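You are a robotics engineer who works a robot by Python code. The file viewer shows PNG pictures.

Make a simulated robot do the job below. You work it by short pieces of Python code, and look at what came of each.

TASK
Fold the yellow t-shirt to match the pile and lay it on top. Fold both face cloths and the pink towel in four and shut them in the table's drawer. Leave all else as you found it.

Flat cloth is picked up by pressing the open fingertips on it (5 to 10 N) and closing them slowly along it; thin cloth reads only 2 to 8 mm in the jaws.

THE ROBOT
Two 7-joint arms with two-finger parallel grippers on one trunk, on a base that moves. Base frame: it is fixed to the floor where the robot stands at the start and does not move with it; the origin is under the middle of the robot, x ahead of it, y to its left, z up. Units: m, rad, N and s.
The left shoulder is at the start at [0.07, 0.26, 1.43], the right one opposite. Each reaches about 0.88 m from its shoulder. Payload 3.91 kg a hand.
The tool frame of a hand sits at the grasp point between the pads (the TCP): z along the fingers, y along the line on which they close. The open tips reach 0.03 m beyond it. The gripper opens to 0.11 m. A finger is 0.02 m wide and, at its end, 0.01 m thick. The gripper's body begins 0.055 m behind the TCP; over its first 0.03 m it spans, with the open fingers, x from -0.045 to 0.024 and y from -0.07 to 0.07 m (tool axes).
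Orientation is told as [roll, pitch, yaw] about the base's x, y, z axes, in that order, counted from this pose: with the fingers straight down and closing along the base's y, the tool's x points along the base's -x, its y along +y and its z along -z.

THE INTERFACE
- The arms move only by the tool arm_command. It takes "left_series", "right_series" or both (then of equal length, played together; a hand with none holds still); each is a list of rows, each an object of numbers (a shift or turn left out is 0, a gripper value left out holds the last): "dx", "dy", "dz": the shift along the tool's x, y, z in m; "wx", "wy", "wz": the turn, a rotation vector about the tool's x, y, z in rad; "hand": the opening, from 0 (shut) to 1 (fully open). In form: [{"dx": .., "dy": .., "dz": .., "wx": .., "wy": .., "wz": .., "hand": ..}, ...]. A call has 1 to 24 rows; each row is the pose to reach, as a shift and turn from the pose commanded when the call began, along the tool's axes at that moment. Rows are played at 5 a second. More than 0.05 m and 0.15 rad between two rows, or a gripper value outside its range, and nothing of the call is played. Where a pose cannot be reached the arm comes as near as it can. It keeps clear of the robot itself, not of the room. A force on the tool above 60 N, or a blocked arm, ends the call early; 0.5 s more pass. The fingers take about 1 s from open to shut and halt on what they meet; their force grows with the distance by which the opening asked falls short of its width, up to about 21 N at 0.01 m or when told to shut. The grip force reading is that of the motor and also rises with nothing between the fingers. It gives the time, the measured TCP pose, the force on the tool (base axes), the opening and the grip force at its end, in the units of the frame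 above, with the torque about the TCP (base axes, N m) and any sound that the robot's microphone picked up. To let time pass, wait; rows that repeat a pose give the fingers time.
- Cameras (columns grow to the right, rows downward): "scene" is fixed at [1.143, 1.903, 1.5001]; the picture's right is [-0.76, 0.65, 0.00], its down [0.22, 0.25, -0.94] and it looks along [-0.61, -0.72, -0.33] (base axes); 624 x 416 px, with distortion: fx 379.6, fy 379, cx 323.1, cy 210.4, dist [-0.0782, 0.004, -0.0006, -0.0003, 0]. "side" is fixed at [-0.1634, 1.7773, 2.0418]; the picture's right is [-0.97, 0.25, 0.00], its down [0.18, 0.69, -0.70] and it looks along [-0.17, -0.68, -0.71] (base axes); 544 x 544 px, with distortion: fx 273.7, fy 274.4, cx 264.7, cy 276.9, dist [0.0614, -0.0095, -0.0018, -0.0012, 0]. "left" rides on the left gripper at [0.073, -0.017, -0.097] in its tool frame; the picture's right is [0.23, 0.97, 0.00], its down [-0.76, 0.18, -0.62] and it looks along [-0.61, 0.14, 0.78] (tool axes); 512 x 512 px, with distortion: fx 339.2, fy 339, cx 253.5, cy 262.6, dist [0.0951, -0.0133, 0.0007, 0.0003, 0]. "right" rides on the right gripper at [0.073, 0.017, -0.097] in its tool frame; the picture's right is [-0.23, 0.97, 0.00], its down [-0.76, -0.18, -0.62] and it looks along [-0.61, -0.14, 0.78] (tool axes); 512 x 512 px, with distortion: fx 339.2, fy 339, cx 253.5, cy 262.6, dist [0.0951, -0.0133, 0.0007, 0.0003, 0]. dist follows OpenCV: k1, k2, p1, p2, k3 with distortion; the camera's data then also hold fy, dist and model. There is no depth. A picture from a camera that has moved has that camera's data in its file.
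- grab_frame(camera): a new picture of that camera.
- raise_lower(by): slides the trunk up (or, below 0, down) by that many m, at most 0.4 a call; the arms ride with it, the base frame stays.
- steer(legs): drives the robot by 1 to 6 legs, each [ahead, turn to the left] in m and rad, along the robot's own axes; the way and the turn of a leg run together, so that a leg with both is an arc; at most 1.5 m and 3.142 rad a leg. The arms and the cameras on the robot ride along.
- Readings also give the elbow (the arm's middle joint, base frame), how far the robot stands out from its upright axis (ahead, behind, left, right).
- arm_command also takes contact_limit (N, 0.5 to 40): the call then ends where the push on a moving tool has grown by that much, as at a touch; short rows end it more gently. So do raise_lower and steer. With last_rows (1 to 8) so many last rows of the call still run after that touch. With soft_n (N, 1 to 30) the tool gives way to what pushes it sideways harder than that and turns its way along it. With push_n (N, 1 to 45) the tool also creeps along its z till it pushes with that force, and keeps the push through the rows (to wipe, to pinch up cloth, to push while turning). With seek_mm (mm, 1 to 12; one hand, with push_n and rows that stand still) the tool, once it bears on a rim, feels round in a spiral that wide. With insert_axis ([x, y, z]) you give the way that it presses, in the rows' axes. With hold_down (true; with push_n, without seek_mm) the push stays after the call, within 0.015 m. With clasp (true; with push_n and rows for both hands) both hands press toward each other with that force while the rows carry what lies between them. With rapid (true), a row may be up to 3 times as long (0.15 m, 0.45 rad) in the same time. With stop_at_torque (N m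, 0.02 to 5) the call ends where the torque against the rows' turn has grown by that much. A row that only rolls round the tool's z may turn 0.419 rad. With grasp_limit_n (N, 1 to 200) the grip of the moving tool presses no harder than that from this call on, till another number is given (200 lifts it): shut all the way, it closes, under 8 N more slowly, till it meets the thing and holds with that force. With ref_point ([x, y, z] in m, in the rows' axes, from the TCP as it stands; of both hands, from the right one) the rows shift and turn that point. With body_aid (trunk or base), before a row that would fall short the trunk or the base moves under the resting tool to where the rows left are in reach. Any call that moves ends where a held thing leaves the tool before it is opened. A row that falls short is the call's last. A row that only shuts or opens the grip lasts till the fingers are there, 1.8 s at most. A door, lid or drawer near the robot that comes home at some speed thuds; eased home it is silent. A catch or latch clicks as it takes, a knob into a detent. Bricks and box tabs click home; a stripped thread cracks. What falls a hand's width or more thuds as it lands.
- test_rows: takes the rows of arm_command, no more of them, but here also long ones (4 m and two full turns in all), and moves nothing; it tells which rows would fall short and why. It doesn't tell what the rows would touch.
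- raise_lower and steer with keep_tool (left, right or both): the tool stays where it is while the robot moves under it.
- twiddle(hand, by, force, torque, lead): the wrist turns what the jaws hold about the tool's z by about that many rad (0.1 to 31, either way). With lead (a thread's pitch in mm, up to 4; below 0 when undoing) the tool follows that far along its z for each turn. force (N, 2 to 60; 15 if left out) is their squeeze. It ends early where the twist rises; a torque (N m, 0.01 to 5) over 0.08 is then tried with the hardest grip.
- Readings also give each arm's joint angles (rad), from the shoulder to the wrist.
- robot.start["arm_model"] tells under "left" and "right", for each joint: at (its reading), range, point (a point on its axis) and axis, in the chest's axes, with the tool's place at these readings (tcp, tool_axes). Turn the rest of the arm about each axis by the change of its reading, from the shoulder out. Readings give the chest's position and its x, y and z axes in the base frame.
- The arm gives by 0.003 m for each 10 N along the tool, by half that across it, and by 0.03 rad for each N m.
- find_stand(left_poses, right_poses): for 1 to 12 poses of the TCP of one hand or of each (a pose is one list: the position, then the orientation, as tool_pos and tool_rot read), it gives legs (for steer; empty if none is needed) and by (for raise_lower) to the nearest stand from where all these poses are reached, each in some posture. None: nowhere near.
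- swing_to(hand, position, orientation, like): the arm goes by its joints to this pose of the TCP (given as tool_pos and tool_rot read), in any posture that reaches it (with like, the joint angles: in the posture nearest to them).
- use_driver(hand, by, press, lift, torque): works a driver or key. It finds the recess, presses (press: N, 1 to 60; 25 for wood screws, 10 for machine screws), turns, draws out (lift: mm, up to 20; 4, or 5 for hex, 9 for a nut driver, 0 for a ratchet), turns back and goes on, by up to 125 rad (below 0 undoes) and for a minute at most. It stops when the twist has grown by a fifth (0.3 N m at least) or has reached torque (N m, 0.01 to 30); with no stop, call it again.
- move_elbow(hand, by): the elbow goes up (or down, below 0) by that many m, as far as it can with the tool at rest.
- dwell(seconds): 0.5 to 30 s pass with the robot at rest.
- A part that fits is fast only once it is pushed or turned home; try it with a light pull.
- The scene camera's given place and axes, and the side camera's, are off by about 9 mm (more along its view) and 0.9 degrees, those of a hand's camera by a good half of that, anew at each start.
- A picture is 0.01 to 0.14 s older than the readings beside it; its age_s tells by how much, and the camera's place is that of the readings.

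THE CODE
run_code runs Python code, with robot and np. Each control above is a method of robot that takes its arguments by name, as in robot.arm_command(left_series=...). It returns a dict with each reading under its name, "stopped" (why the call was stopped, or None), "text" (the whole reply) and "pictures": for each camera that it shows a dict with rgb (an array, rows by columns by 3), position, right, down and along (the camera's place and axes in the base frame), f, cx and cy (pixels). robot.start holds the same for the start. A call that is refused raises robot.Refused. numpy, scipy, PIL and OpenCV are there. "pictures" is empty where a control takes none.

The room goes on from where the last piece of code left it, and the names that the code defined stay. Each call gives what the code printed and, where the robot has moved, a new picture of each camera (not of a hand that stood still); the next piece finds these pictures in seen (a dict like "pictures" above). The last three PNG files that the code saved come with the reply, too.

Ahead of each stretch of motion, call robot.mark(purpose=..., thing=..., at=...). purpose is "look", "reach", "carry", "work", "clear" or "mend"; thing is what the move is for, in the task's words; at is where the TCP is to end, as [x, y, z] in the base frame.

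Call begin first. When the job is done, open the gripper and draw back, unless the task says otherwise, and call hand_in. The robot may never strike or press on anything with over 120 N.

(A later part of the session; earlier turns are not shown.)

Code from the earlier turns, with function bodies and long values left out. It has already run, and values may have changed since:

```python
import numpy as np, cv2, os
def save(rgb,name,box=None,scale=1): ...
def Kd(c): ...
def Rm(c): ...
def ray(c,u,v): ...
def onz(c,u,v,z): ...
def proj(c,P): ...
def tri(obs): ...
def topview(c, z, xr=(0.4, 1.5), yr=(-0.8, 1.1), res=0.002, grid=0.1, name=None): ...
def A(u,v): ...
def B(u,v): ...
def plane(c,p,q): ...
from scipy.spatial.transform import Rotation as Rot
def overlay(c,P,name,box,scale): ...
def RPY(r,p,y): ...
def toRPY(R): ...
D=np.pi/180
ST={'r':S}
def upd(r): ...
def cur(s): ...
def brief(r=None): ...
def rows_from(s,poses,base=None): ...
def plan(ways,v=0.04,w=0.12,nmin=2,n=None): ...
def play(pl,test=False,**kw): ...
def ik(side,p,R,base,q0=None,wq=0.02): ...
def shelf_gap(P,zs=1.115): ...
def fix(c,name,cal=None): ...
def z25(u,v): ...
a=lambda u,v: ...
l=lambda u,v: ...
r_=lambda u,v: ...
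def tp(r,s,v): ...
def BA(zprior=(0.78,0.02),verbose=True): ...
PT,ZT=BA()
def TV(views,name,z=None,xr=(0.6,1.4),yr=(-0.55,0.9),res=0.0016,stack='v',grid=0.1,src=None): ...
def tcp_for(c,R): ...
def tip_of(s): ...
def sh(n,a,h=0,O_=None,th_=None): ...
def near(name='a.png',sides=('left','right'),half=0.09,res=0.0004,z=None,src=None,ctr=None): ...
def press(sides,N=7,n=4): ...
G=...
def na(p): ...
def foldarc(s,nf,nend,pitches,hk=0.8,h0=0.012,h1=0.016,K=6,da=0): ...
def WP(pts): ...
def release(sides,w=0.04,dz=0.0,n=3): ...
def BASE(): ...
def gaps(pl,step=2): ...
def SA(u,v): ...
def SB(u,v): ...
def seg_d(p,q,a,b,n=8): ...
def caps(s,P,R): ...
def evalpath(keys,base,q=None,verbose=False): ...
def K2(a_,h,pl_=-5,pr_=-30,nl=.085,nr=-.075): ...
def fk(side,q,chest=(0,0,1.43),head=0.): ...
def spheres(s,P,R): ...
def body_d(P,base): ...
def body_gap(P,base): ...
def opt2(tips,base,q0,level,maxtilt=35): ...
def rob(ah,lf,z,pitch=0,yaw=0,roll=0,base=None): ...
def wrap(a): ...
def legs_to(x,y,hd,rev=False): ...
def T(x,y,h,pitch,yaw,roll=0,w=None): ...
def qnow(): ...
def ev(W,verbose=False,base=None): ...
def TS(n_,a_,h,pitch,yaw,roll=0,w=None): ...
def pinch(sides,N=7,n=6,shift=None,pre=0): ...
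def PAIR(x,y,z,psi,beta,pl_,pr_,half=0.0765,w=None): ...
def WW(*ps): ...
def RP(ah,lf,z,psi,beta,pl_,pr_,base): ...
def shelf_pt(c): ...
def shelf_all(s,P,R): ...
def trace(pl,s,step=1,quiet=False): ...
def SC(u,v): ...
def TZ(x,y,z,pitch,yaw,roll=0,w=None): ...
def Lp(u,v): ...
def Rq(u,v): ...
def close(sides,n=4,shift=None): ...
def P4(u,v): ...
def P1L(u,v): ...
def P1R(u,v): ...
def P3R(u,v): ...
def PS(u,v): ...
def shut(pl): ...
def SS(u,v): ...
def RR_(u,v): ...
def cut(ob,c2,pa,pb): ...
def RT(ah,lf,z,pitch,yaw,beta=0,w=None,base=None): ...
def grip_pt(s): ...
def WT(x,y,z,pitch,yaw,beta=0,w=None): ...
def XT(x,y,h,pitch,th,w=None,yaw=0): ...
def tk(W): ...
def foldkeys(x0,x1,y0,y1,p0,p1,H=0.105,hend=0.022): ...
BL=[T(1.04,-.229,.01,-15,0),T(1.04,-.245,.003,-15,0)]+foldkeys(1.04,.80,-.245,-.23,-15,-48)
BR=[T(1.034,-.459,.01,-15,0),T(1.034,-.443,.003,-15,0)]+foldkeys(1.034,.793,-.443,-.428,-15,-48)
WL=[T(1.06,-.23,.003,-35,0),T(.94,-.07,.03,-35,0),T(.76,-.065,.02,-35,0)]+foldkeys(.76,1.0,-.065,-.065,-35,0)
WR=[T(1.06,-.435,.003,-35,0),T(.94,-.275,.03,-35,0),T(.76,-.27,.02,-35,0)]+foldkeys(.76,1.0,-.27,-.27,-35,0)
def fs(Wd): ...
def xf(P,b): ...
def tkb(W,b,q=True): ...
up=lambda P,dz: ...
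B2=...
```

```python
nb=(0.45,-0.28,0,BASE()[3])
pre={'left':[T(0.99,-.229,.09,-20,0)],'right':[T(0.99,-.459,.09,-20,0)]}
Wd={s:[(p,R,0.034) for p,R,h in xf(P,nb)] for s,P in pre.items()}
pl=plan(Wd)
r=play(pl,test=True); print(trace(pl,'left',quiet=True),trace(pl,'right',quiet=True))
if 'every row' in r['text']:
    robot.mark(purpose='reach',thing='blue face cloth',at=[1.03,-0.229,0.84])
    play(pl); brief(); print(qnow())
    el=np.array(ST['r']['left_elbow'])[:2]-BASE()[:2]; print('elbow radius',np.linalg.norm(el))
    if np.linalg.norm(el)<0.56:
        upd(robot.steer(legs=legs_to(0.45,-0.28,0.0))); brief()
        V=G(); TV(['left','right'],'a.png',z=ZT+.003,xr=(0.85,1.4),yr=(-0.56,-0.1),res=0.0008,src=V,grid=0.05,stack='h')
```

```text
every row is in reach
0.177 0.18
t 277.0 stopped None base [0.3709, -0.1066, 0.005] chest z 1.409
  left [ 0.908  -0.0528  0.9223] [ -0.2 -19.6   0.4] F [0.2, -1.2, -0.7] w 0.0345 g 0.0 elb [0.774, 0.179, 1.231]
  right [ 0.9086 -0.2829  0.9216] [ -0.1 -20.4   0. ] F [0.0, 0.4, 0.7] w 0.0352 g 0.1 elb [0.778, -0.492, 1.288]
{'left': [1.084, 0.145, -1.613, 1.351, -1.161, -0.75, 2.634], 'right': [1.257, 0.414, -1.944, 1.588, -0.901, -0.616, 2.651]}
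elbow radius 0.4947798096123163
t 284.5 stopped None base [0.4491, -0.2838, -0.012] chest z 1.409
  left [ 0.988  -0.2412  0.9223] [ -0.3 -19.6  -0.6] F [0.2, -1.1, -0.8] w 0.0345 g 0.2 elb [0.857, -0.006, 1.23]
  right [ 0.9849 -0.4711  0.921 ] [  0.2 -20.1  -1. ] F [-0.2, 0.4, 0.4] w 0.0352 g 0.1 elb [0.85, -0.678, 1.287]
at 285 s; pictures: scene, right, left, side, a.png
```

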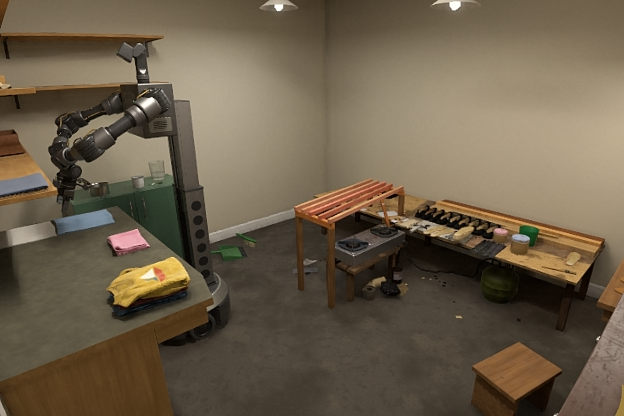

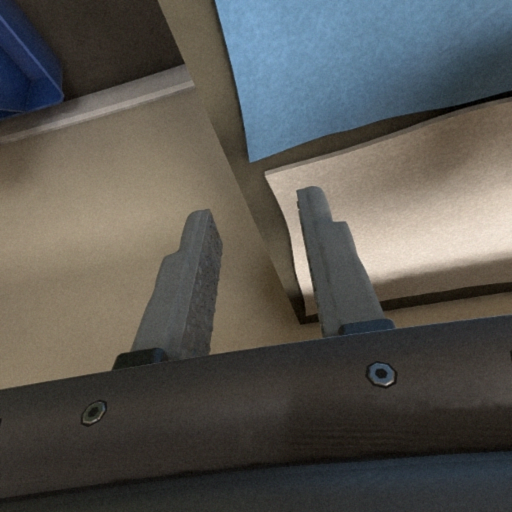

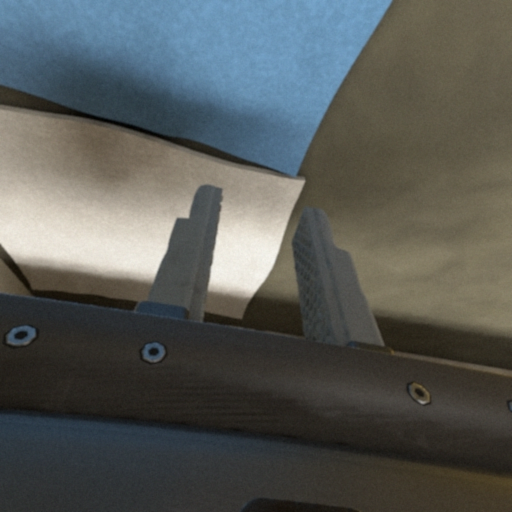

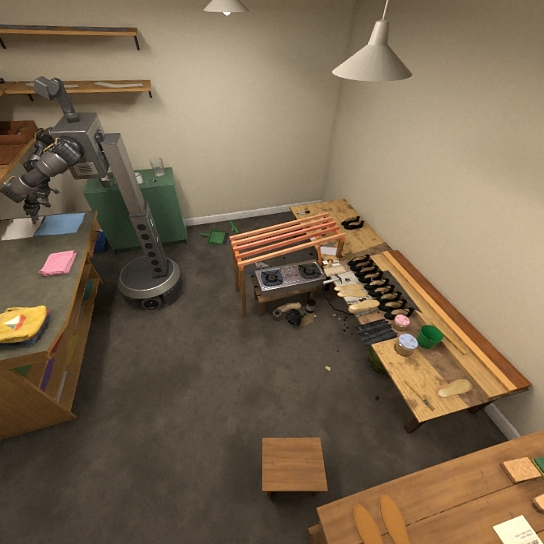

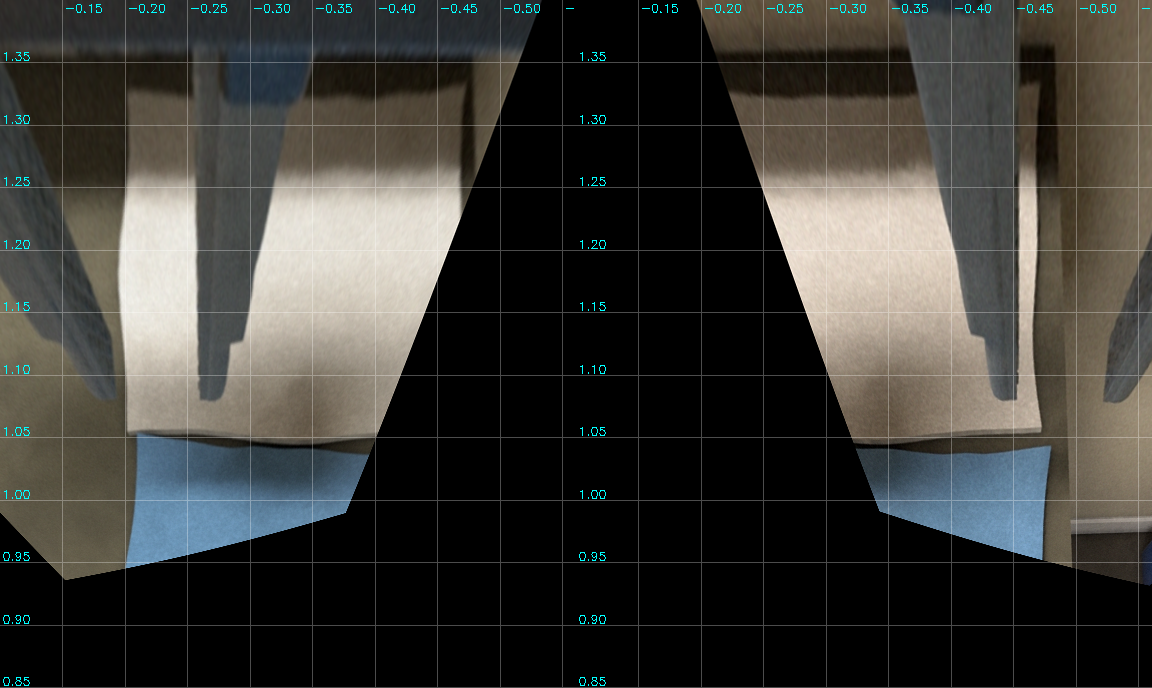

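```python
BL=[T(1.035,-.230,.009,-16,0,w=.034),T(1.035,-.245,.003,-16,0)]+foldkeys(1.035,.80,-.245,-.231,-16,-46)
BR=[T(1.027,-.457,.009,-16,0,w=.034),T(1.027,-.442,.003,-16,0)]+foldkeys(1.027,.792,-.442,-.428,-16,-46)
ok=tk({'left':BL,'right':BR})
pl=plan({'left':[T(1.03,-.231,.04,-17,0,w=.034),BL[0]],'right':[T(1.022,-.459,.04,-17,0,w=.034),BR[0]]},v=0.025)
print(trace(pl,'left',quiet=True),trace(pl,'right',quiet=True))
if ok:
    play(pl); brief()
    V=G('left','right'); near('a.png',src=V,res=0.0003,z=ZT+.003)
```

```text
every row is in reach
0.081 0.092
t 286.2 stopped None base [0.4491, -0.2838, -0.014] chest z 1.4097
  left [ 1.0341 -0.2292  0.8408] [ -0.1 -16.3  -0.1] F [0.1, -0.9, -0.3] w 0.0345 g 0.1 elb [0.841, -0.05, 1.204]
  right [ 1.0261 -0.4568  0.8409] [ -0.1 -16.1   0. ] F [-0.2, 0.4, 0.5] w 0.0352 g 0.0 elb [0.8481, -0.614, 1.24]
at 286 s; pictures: scene, right, left, side, a.png
```

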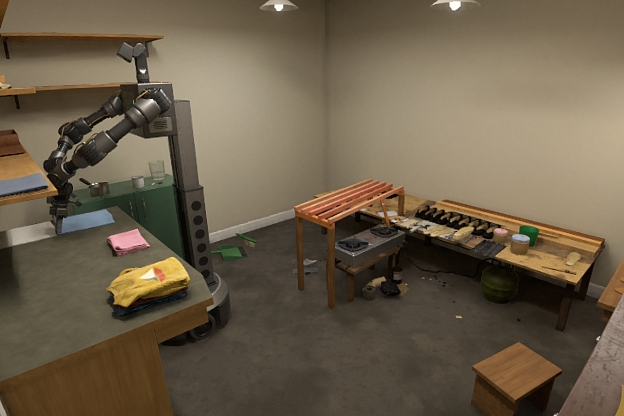

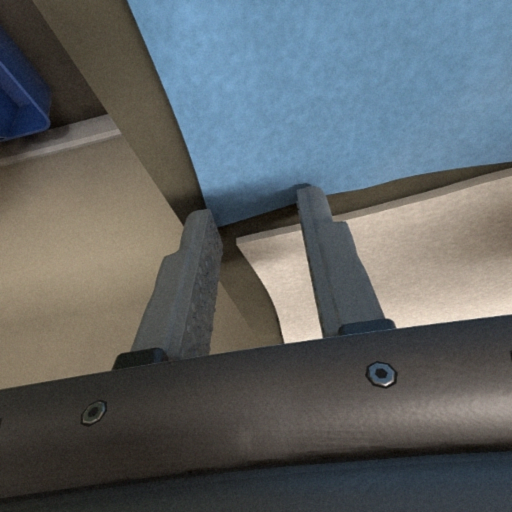

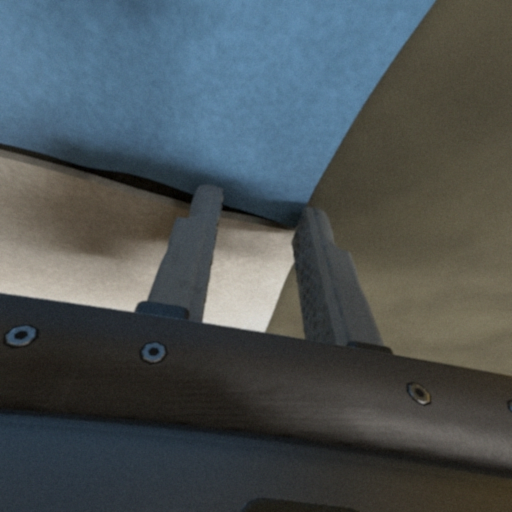

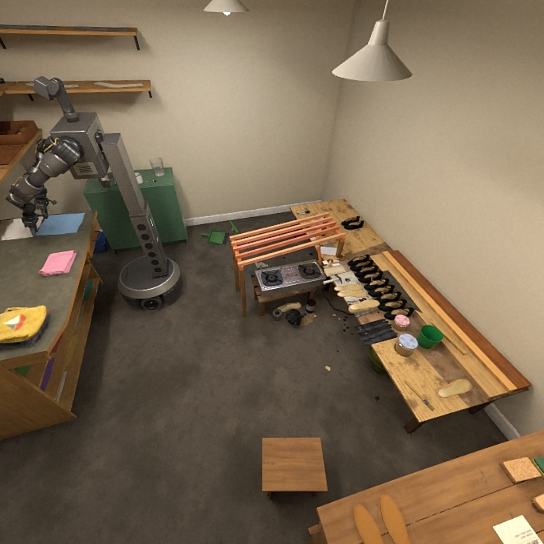

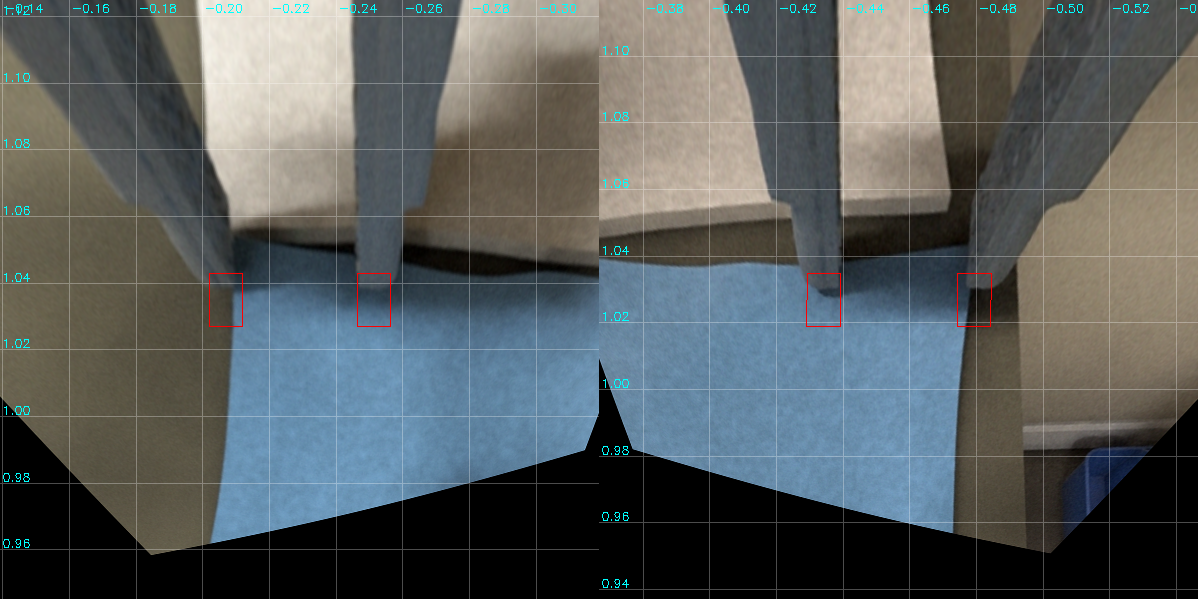

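```python
play(plan({'left':[T(1.034,-.2325,.006,-16,0)],'right':[T(1.026,-.4545,.006,-16,0)]},n=2))
press(['left','right'],N=7,n=4)
pinch(['left','right'],N=7,n=6,shift={'left':[0,-.016,0],'right':[0,.016,0]})
```

```text
press: None [('left', array([ 1.0352, -0.2329,  0.8037]), [0.4, 0.0, 6.2]), ('right', array([ 1.0266, -0.4547,  0.804 ]), [-2.1, -0.6, 5.4])]
pinch: None [('left', array([ 1.0356, -0.2481,  0.8035]), [0.0, 2.0, 6.6], 0.004, 20.4), ('right', array([ 1.0278, -0.4399,  0.8038]), [-0.6, -2.3, 6.6], 0.0068, 2.7)]
at 291 s; pictures: scene, right, left, side
```

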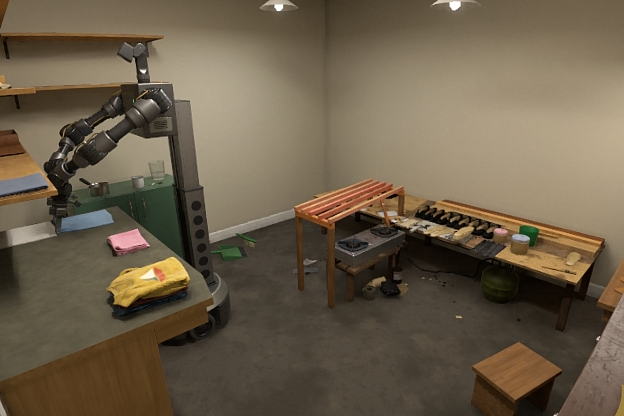

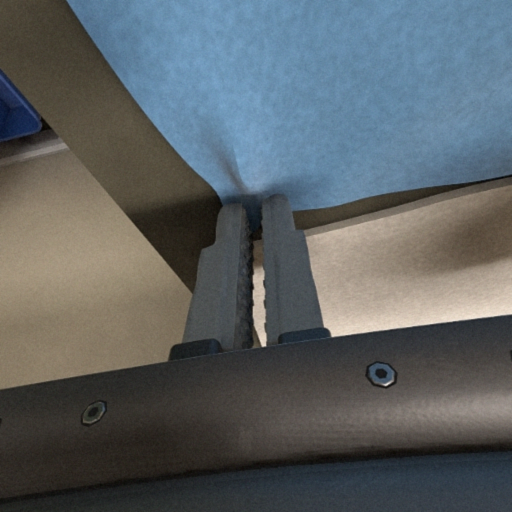

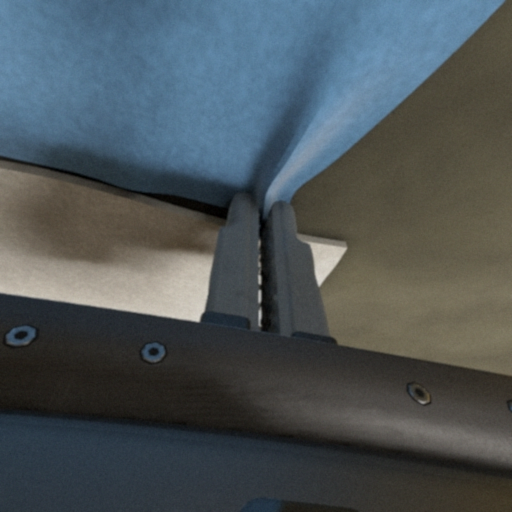

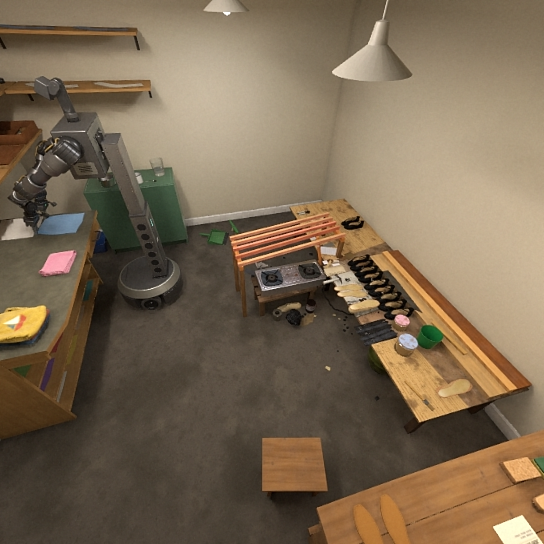

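```python
KL=foldkeys(1.035,.806,-.248,-.234,-16,-46,hend=0.026);KR=foldkeys(1.027,.798,-.440,-.427,-16,-46,hend=0.026)
robot.mark(purpose='work',thing='blue face cloth',at=[float(v) for v in KL[-1][0]])
r=upd(robot.arm_command(right_series=[dict(hand=0.)]))
print(r['right_grip_width'],r['right_grasp_force'])
pl=shut(plan({'left':KL,'right':KR},v=0.025,w=0.1))
r=play(pl,test=True)
if 'every row' in r['text'] and 0.002<ST['r']['right_grip_width']:
    play(pl); brief(); print(qnow())
    V=G(); save(V['scene']['rgb'],'b.png',box=(30,180,150,270),scale=8)
```

```text
0.0068 3.1
every row is in reach
t 295.8 stopped None base [0.4491, -0.2838, -0.014] chest z 1.4095
  left [ 0.7907 -0.234   0.8517] [ -0.2 -45.8   0. ] F [0.5, -3.1, -1.8] w 0.004 g 21.0 elb [0.798, -0.014, 1.148]
  right [ 0.7818 -0.4254  0.8503] [  0.3 -45.9  -0.1] F [0.0, 0.6, 1.0] w 0.0041 g 21.0 elb [0.81, -0.591, 1.175]
{'left': [0.862, 0.106, -2.283, 1.747, -0.25, -1.634, 2.538], 'right': [0.963, 0.159, -2.452, 1.852, -0.553, -1.625, 2.979]}
at 296 s; pictures: scene, right, left, side, b.png
```

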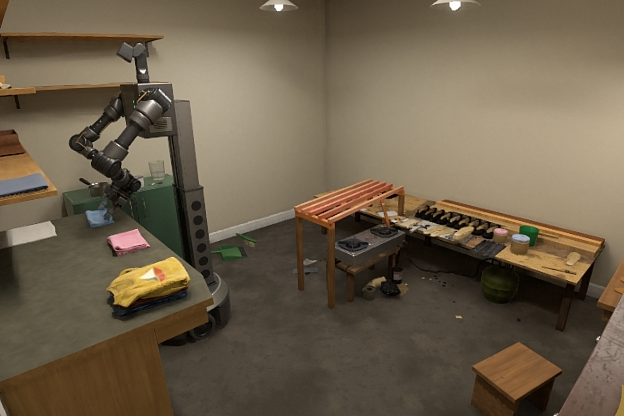

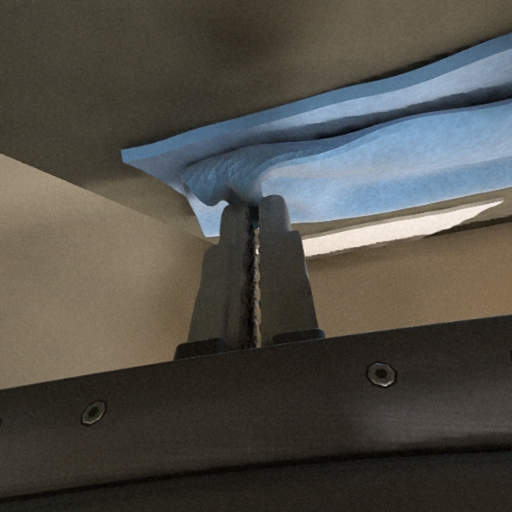

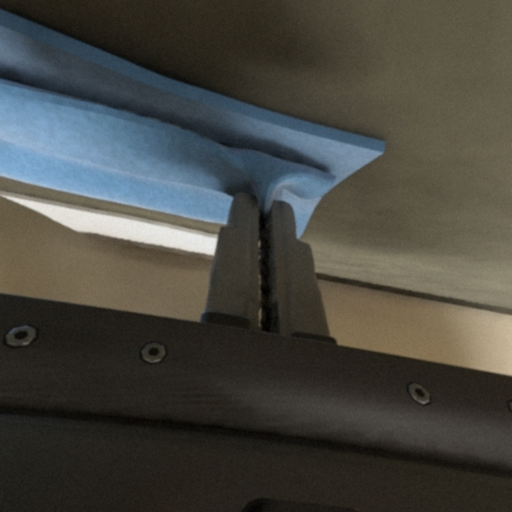

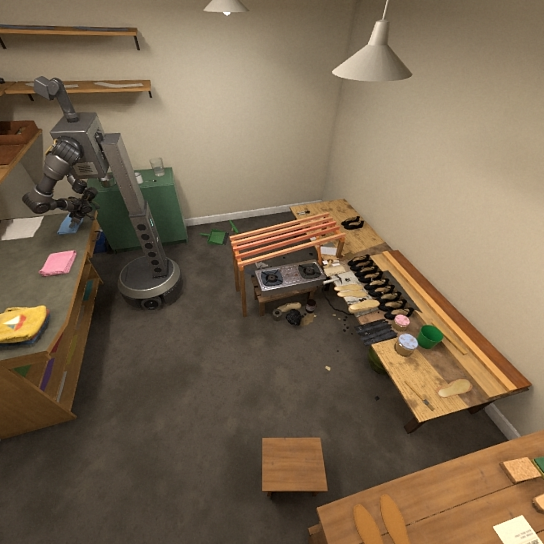

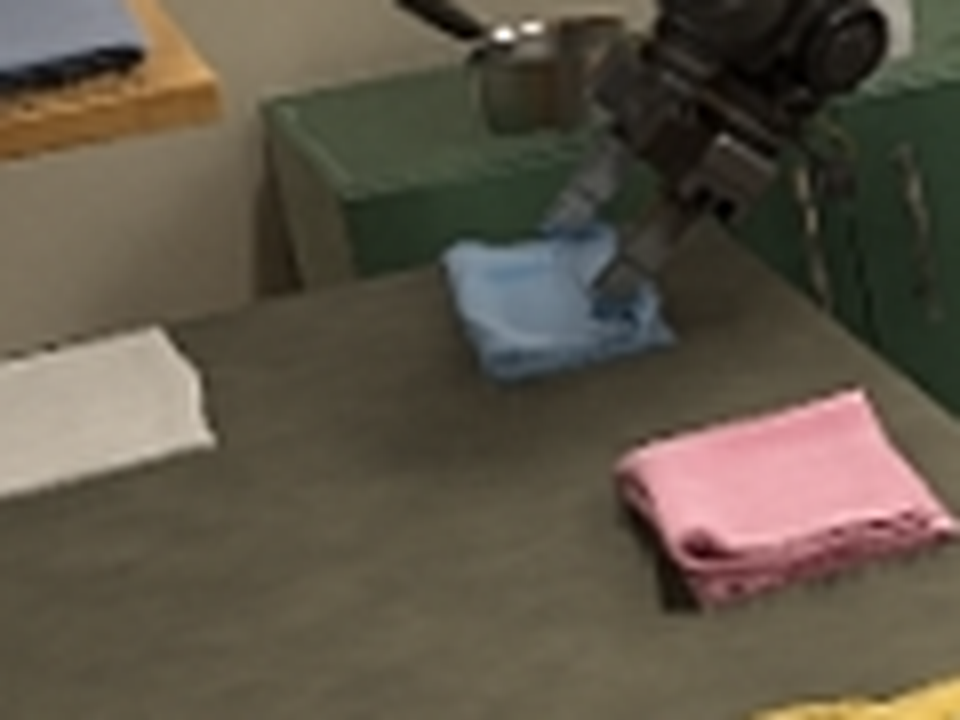

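```python
cL=fix(V['left'],'left');cR=fix(V['right'],'right');cS=fix(V['side'],'side');cC=fix(V['scene'],'scene')
print('near corners',onz(cL,384,151,ZT+.004).round(3),onz(cR,122,161,ZT+.004).round(3))
print('fold left end',onz(cC,30+488/8,180+372/8,ZT+.004).round(3),tri([(cC,30+483/8,180+362/8),(cL,298,238)]))
print('fold right end',tri([(cC,30+445/8,180+255/8),(cR,204,236)]))
print('curl front',onz(cL,120,103,ZT+.008).round(3),onz(cR,400,117,ZT+.008).round(3))
TV(['scene','side'],'a.png',z=ZT+.008,xr=(0.7,1.0),yr=(-0.55,-0.1),res=0.0008,src=V,grid=0.05,stack='h')
```

```text
near corners [ 0.783 -0.196  0.805] [ 0.777 -0.468  0.805]
fold left end [ 0.894 -0.201  0.805] (array([ 0.89766945, -0.19209039,  0.8168086 ]), [0.002, 0.002])
fold right end (array([ 0.87444598, -0.46822422,  0.81253341]), [0.0042, 0.0042])
curl front [ 0.787 -0.291  0.809] [ 0.787 -0.368  0.809]
at 296 s; pictures: a.png
```

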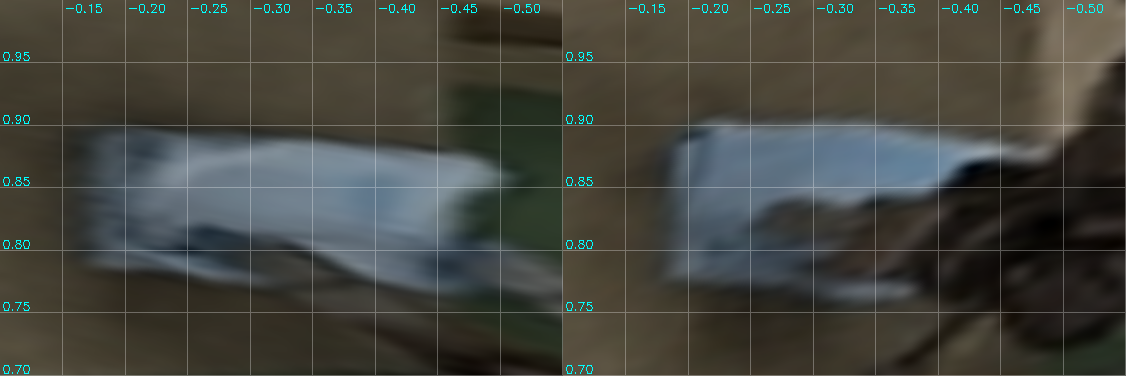

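```python
def mk(seq,y,dx=0): return [T(x+dx,y,h,p,0) for x,h,p in seq]
s1=[(.855,.052,-40),(.91,.078,-33),(.955,.078,-28)]
s2=[(.915,.072,-34),(.872,.05,-41),(.840,.031,-46)]
ok=tk({'left':mk(s1+s2,-.234),'right':mk(s1+s2,-.426)})
if ok:
    robot.mark(purpose='mend',thing='blue face cloth',at=[0.825,-0.234,0.856])
    play(shut(plan({'left':mk(s1,-.235),'right':mk(s1,-.427,-.004)},v=0.03)))
    play(shut(plan({'left':mk(s2,-.234),'right':mk(s2,-.426,-.002)},v=0.025)))
    brief(); print(qnow())
    V=G(); TV(['scene','side'],'a.png',z=ZT+.008,xr=(0.7,1.0),yr=(-0.55,-0.1),res=0.0008,src=V,grid=0.05,stack='h')
```

```text
every row is in reach
t 300.2 stopped None base [0.4491, -0.2838, -0.014] chest z 1.4082
  left [ 0.8245 -0.2343  0.8577] [  0.5 -46.   -0.3] F [0.3, -2.8, -1.7] w 0.004 g 20.7 elb [0.807, -0.003, 1.158]
  right [ 0.8223 -0.4251  0.8572] [ -0.1 -45.9  -0.2] F [-0.3, 1.2, 0.8] w 0.004 g 21.4 elb [0.83, -0.598, 1.203]
{'left': [0.899, 0.136, -2.255, 1.73, -0.136, -1.578, 2.389], 'right': [1.063, 0.169, -2.548, 1.843, -0.096, -1.527, 2.616]}
at 300 s; pictures: scene, right, left, side, a.png
```

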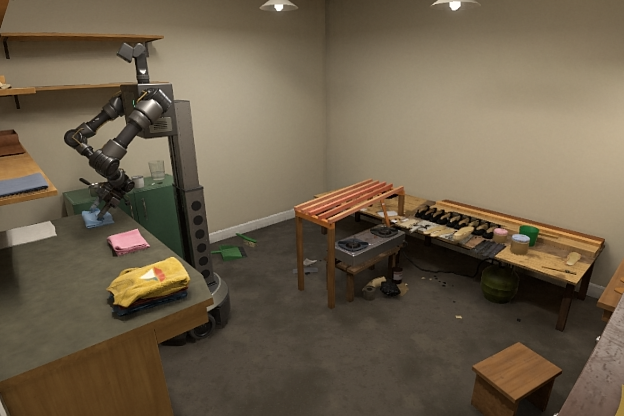

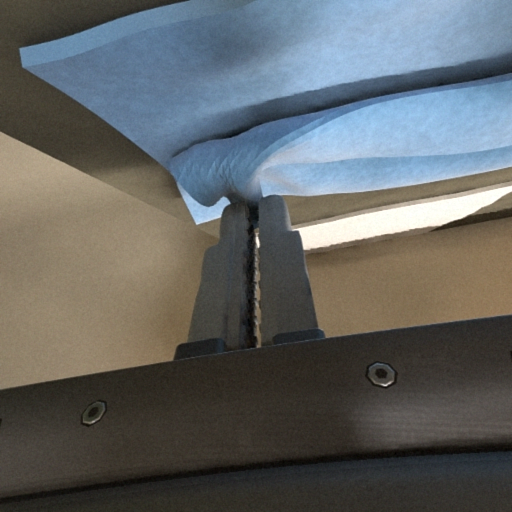

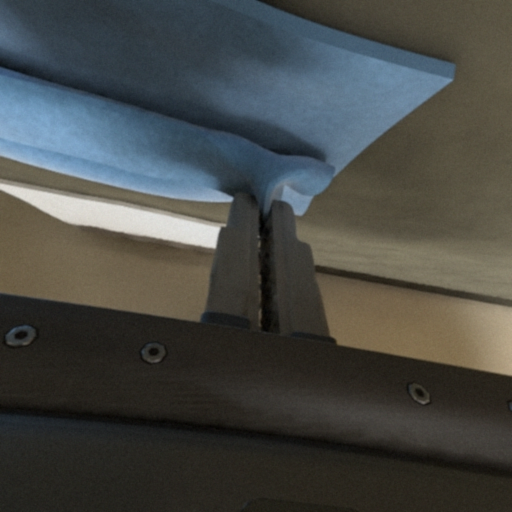

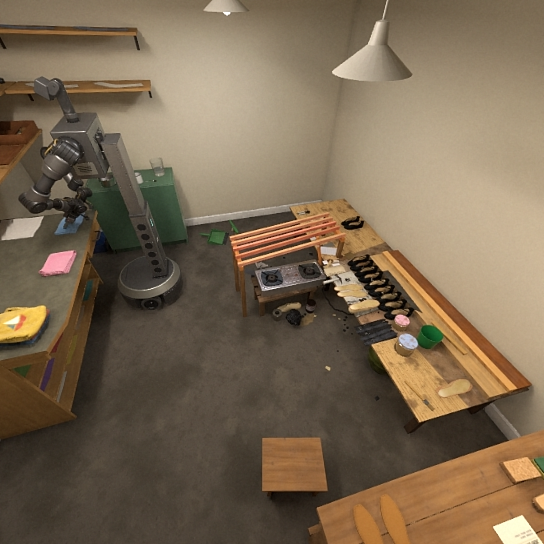

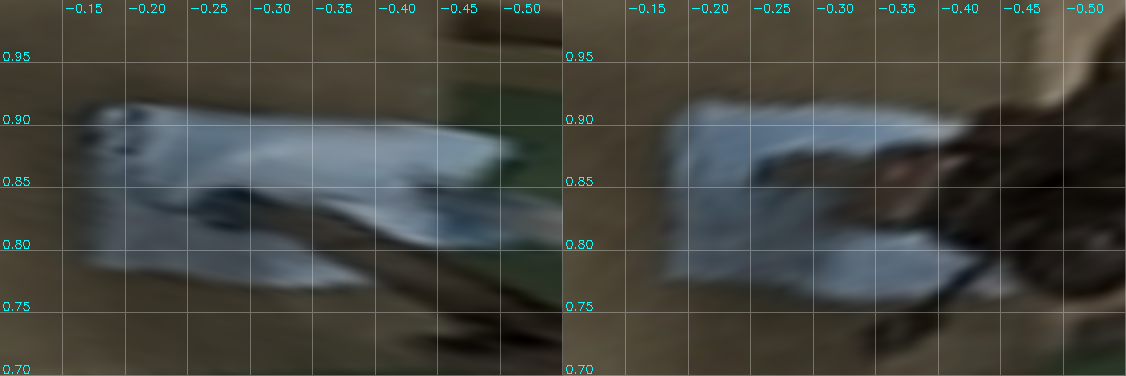

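```python
WL_=[T(.825,-.233,.031,-46,0,w=.028),T(.795,-.23,.034,-45,0,w=.034),T(.80,-.22,.07,-36,0,w=.04),T(.83,-.20,.10,-25,0,w=.04)]
WR_=[T(.823,-.427,.031,-46,0,w=.028),T(.795,-.43,.034,-45,0,w=.034),T(.80,-.42,.07,-36,0,w=.04),T(.83,-.40,.10,-25,0,w=.04)]
pl=plan({'left':WL_,'right':WR_},v=0.025,w=0.1)
if 'every row' in play(pl,test=True)['text']:
    robot.mark(purpose='clear',thing='blue face cloth',at=[float(v) for v in WL_[-1][0]])
    release(['left','right'],w=0.024,n=3)
    play(plan({'left':WL_,'right':WR_},v=0.025,w=0.1)); brief(); print(qnow())
    V=G(); TV(['scene','left','right'],'a.png',z=ZT+.008,xr=(0.7,1.0),yr=(-0.55,-0.1),res=0.0009,src=V,grid=0.05,stack='h')
```

```text
every row is in reach
t 303.6 stopped None base [0.4492, -0.2838, -0.014] chest z 1.4092
  left [ 0.8245 -0.1994  0.9314] [ -0.2 -25.    0.3] F [0.3, -1.7, -0.8] w 0.04 g 0.1 elb [0.633, 0.09, 1.065]
  right [ 0.8246 -0.4003  0.931 ] [ -0.3 -25.2   0.5] F [-0.1, 0.7, 0.6] w 0.04 g 0.0 elb [0.608, -0.677, 1.065]
{'left': [0.269, 0.389, -1.143, 2.051, 0.021, -1.632, 1.175], 'right': [0.227, 0.419, -1.086, 2.07, 0.037, -1.599, 1.073]}
at 304 s; pictures: scene, right, left, side, a.png
```

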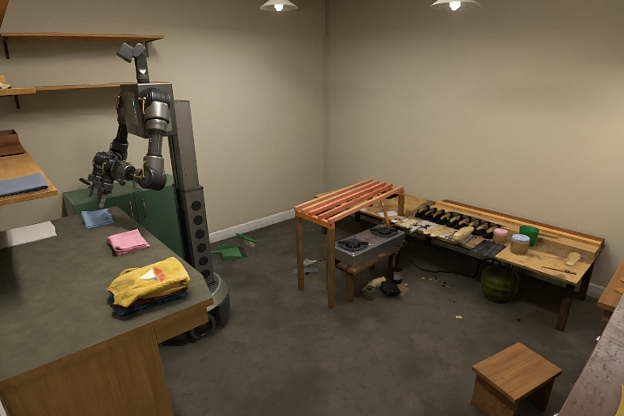

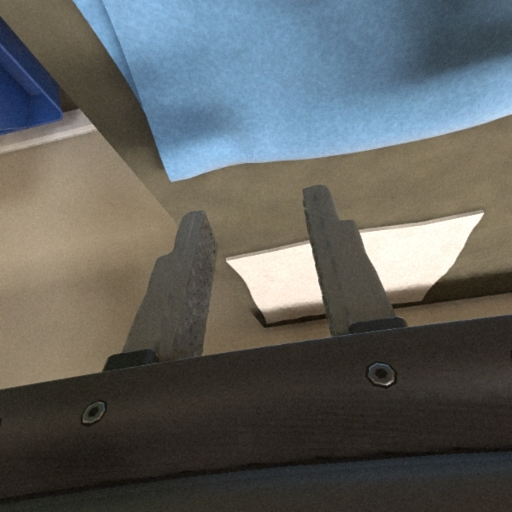

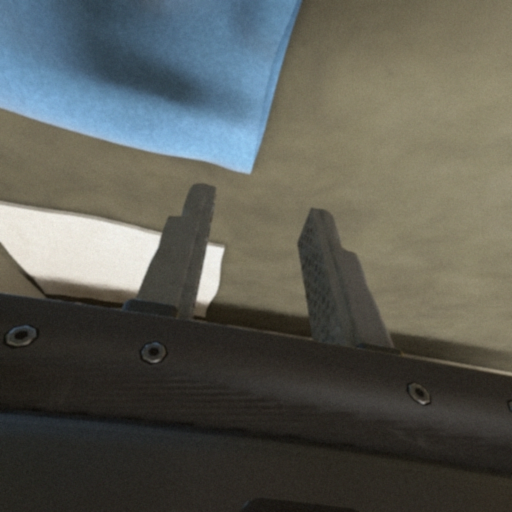

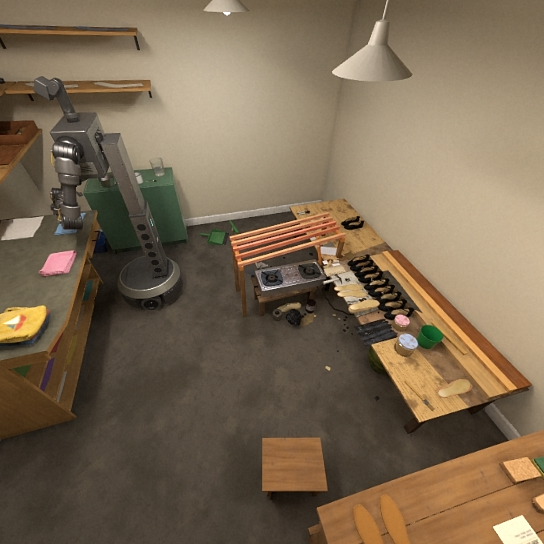

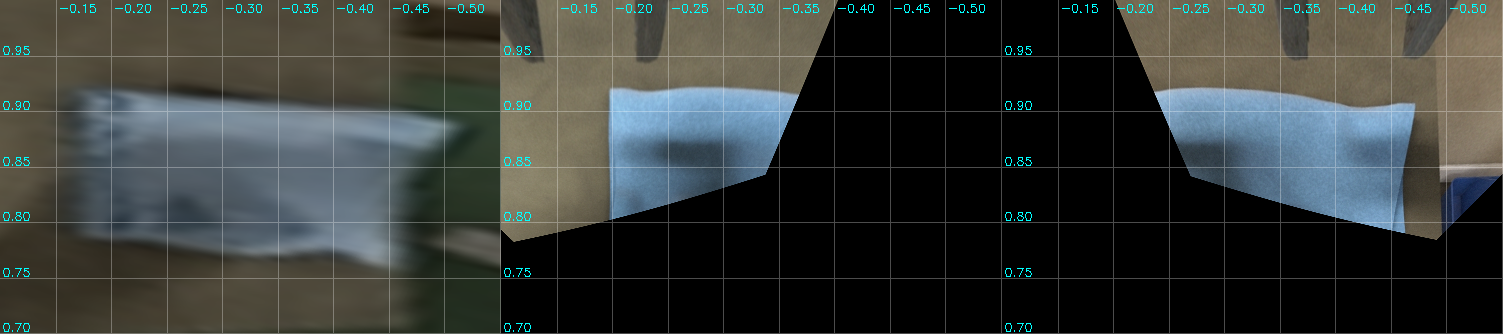

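```python
def side2(xa,ya,xb,yb,sg,pitch=-18,th1=50,H=0.072,yaw=0):
    fr=[0.11,0.32,0.53,0.76,0.9,1.0];hs=[0.035,0.85*H,H,0.77*H,0.041,0.032];ths=[0,.2,.42,.7,.88,1.]
    return [XT(xa+(xb-xa)*f,ya+(yb-ya)*f,h,pitch,sg*th1*t,None,yaw) for f,h,t in zip(fr,hs,ths)]
for pit in (-14,-22,-30):
  for th1 in (50,42):
    A=[XT(.845,-.24,.06,pit,-3,.045,-3),XT(.843,-.222,.018,pit,-3,.045,-3)]
    F=side2(.843,-.23,.829,-.419,1,pit,th1,yaw=-3)
    O=[XT(.828,-.435,.034,pit,th1,None,-3),XT(.826,-.48,.038,pit,th1,None,-3),XT(.85,-.50,.09,pit,th1-15,None,-3)]
    print(pit,th1,tkb({'left':[T(.86,-.03,.11,-28,0),T(.89,.0,.11,-30,0)],'right':A+F+O},BASE()))
```

```text
-14 50 right hand would fall short: row 5 (row 5: the arm would meet the robot's body)
-14 42 every row is in reach
-22 50 every row is in reach
-22 42 every row is in reach
-30 50 every row is in reach
-30 42 every row is in reach
at 304 s; pictures: scene, side
```

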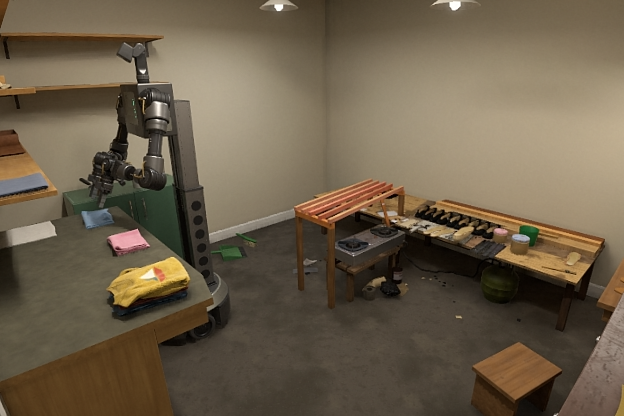

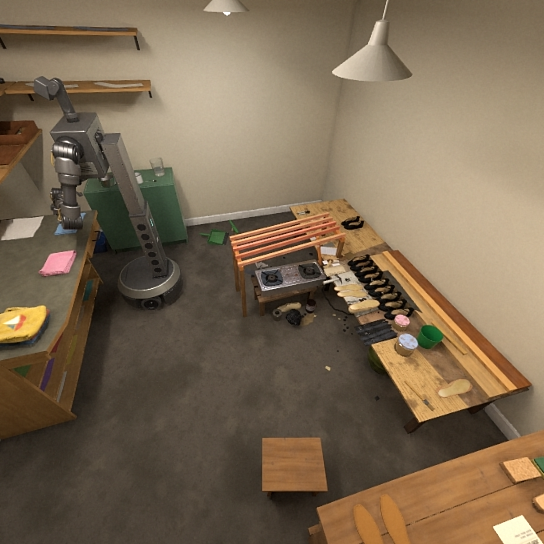

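```python
pit=-19
A=[XT(.843,-.26,.07,pit,-2,.045,-3),XT(.842,-.222,.018,pit,-3,.045,-3)]
pl=plan({'left':[T(.87,-.04,.11,-28,0,w=.036),T(.89,.0,.11,-30,0,w=.034)],'right':A},v=0.035)
if 'every row' in play(pl,test=True)['text']:
    robot.mark(purpose='reach',thing='blue face cloth',at=[float(v) for v in A[-1][0]])
    play(pl); brief(); print(qnow())
    V=G('right'); near('a.png',('right',),src=V,z=ZT+.007,res=0.0003)
```

```text
every row is in reach
t 306.2 stopped None base [0.4491, -0.2838, -0.014] chest z 1.4093
  left [ 8.811e-01 -7.000e-04  9.406e-01] [  0.  -29.7  -0.1] F [0.1, -1.9, -1.2] w 0.034 g 0.1 elb [0.501, -0.083, 1.035]
  right [ 0.8408 -0.2193  0.8498] [ -3.  -18.8  -2.2] F [-0.1, 0.6, 0.6] w 0.043 g 0.1 elb [0.659, -0.491, 1.062]
{'left': [-0.136, -0.18, 0.344, 2.086, -0.394, -1.398, 0.023], 'right': [0.365, -0.075, -1.255, 1.365, 0.073, -1.504, 1.206]}
at 306 s; pictures: scene, right, left, side, a.png
```

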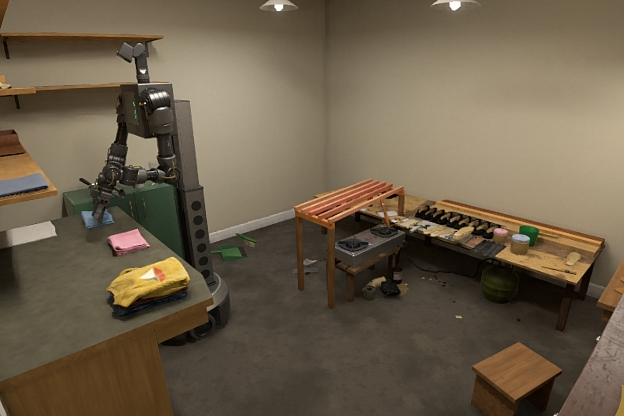

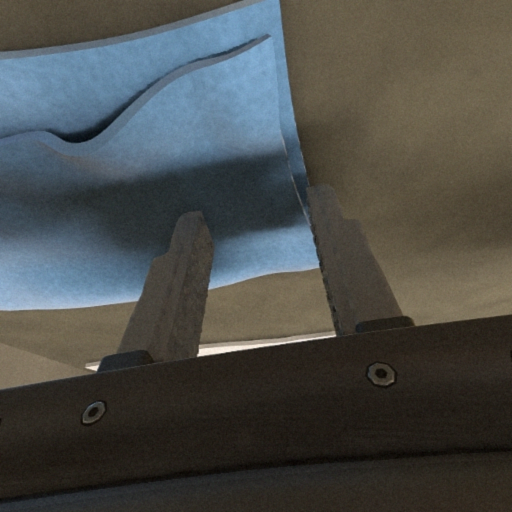

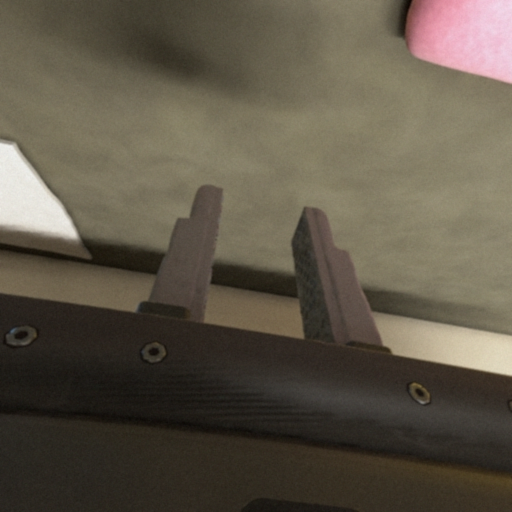

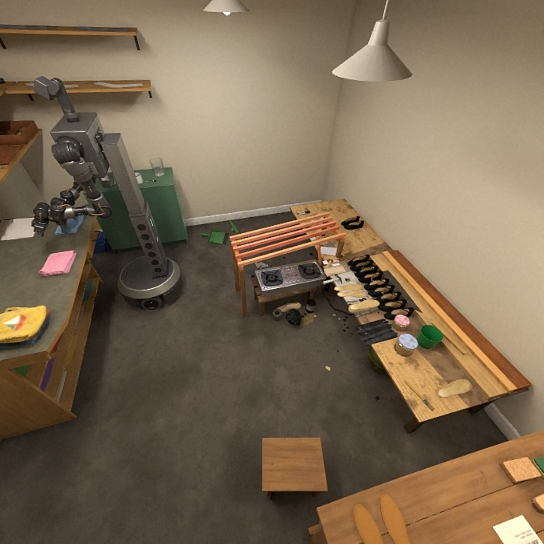

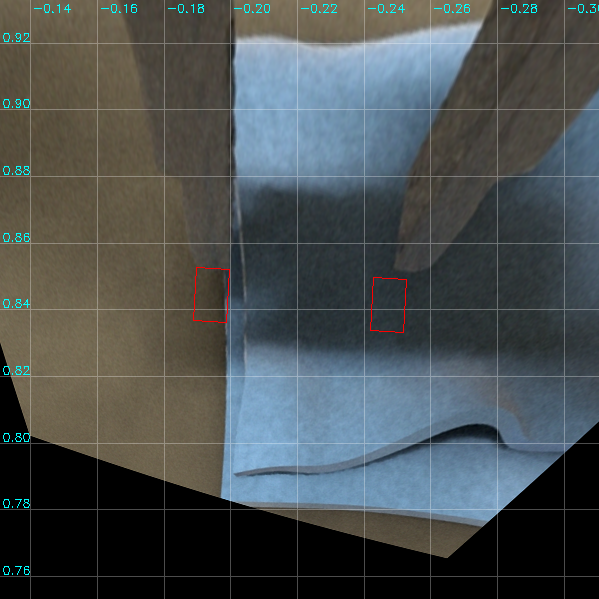

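```python
play(plan({'right':[XT(.845,-.224,.008,pit,-4,.043,-3)]},v=0.01,n=2))
press(['right'],N=7,n=4)
pinch(['right'],N=7,n=6,shift={'right':[0,-0.012,0]})
```

```text
press: None [('right', array([ 0.8456, -0.2242,  0.8049]), [-2.3, 0.2, 6.2])]
pinch: None [('right', array([ 0.8467, -0.2346,  0.8049]), [-1.6, 2.3, 6.3], 0.0106, 19.0)]
at 310 s; pictures: scene, right, side
```

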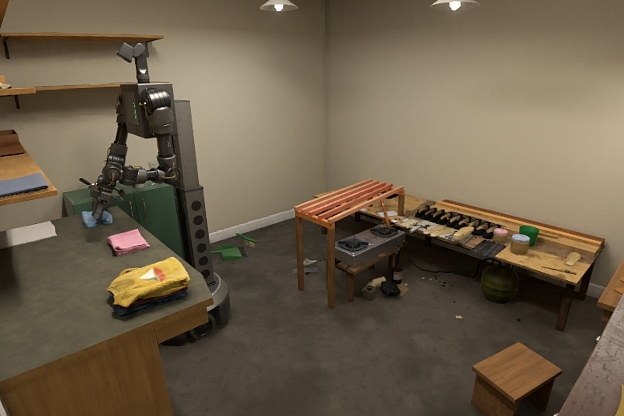

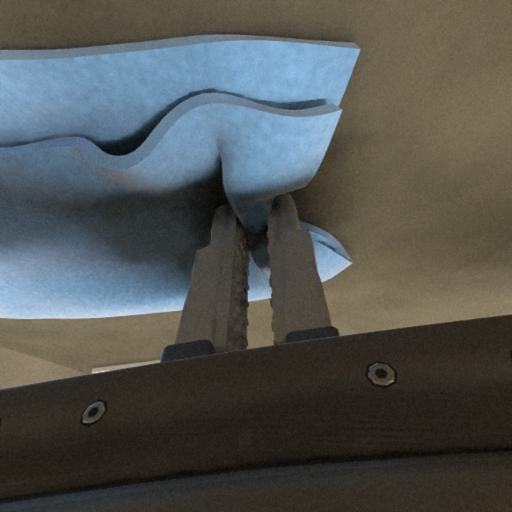

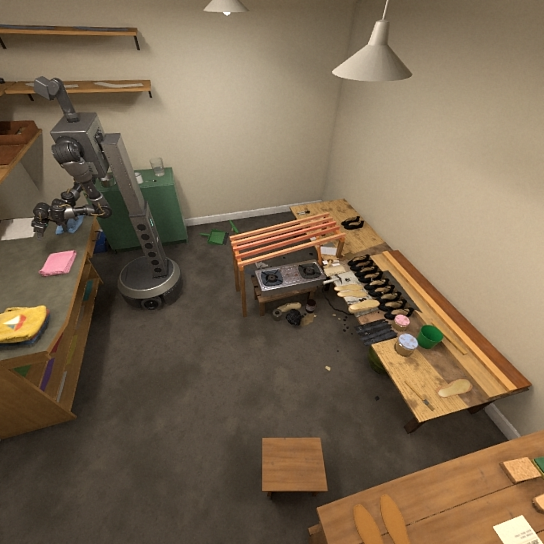

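```python
F=side2(.846,-.235,.831,-.408,1,pit,48,H=0.07,yaw=-3)
pl=shut(plan({'right':F},v=0.025,w=0.11))
if 'every row' in play(pl,test=True)['text']:
    robot.mark(purpose='work',thing='blue face cloth',at=[float(v) for v in F[-1][0]])
    play(pl); brief(); print(qnow())
    V=G(); TV(['scene','side','right'],'a.png',z=ZT+.015,xr=(0.7,1.0),yr=(-0.55,-0.2),res=0.0008,src=V,grid=0.05,stack='h')
    save(V['scene']['rgb'],'b.png',box=(50,185,140,245),scale=10)
```

```text
every row is in reach
t 313.9 stopped None base [0.4491, -0.2838, -0.014] chest z 1.4089
  left [ 0.8819 -0.      0.9407] [  0.  -29.7   0. ] F [0.3, -1.8, -1.2] w 0.034 g 0.0 elb [0.501, -0.083, 1.034]
  right [ 0.8275 -0.4329  0.8509] [ 49.7 -12.5 -17.3] F [0.0, 1.0, 0.6] w 0.0097 g 17.6 elb [0.506, -0.676, 1.052]
{'left': [-0.133, -0.18, 0.346, 2.086, -0.394, -1.401, 0.021], 'right': [-0.105, 0.37, -0.251, 1.651, -0.892, -0.356, 1.435]}
at 314 s; pictures: scene, right, side, a.png, b.png
```

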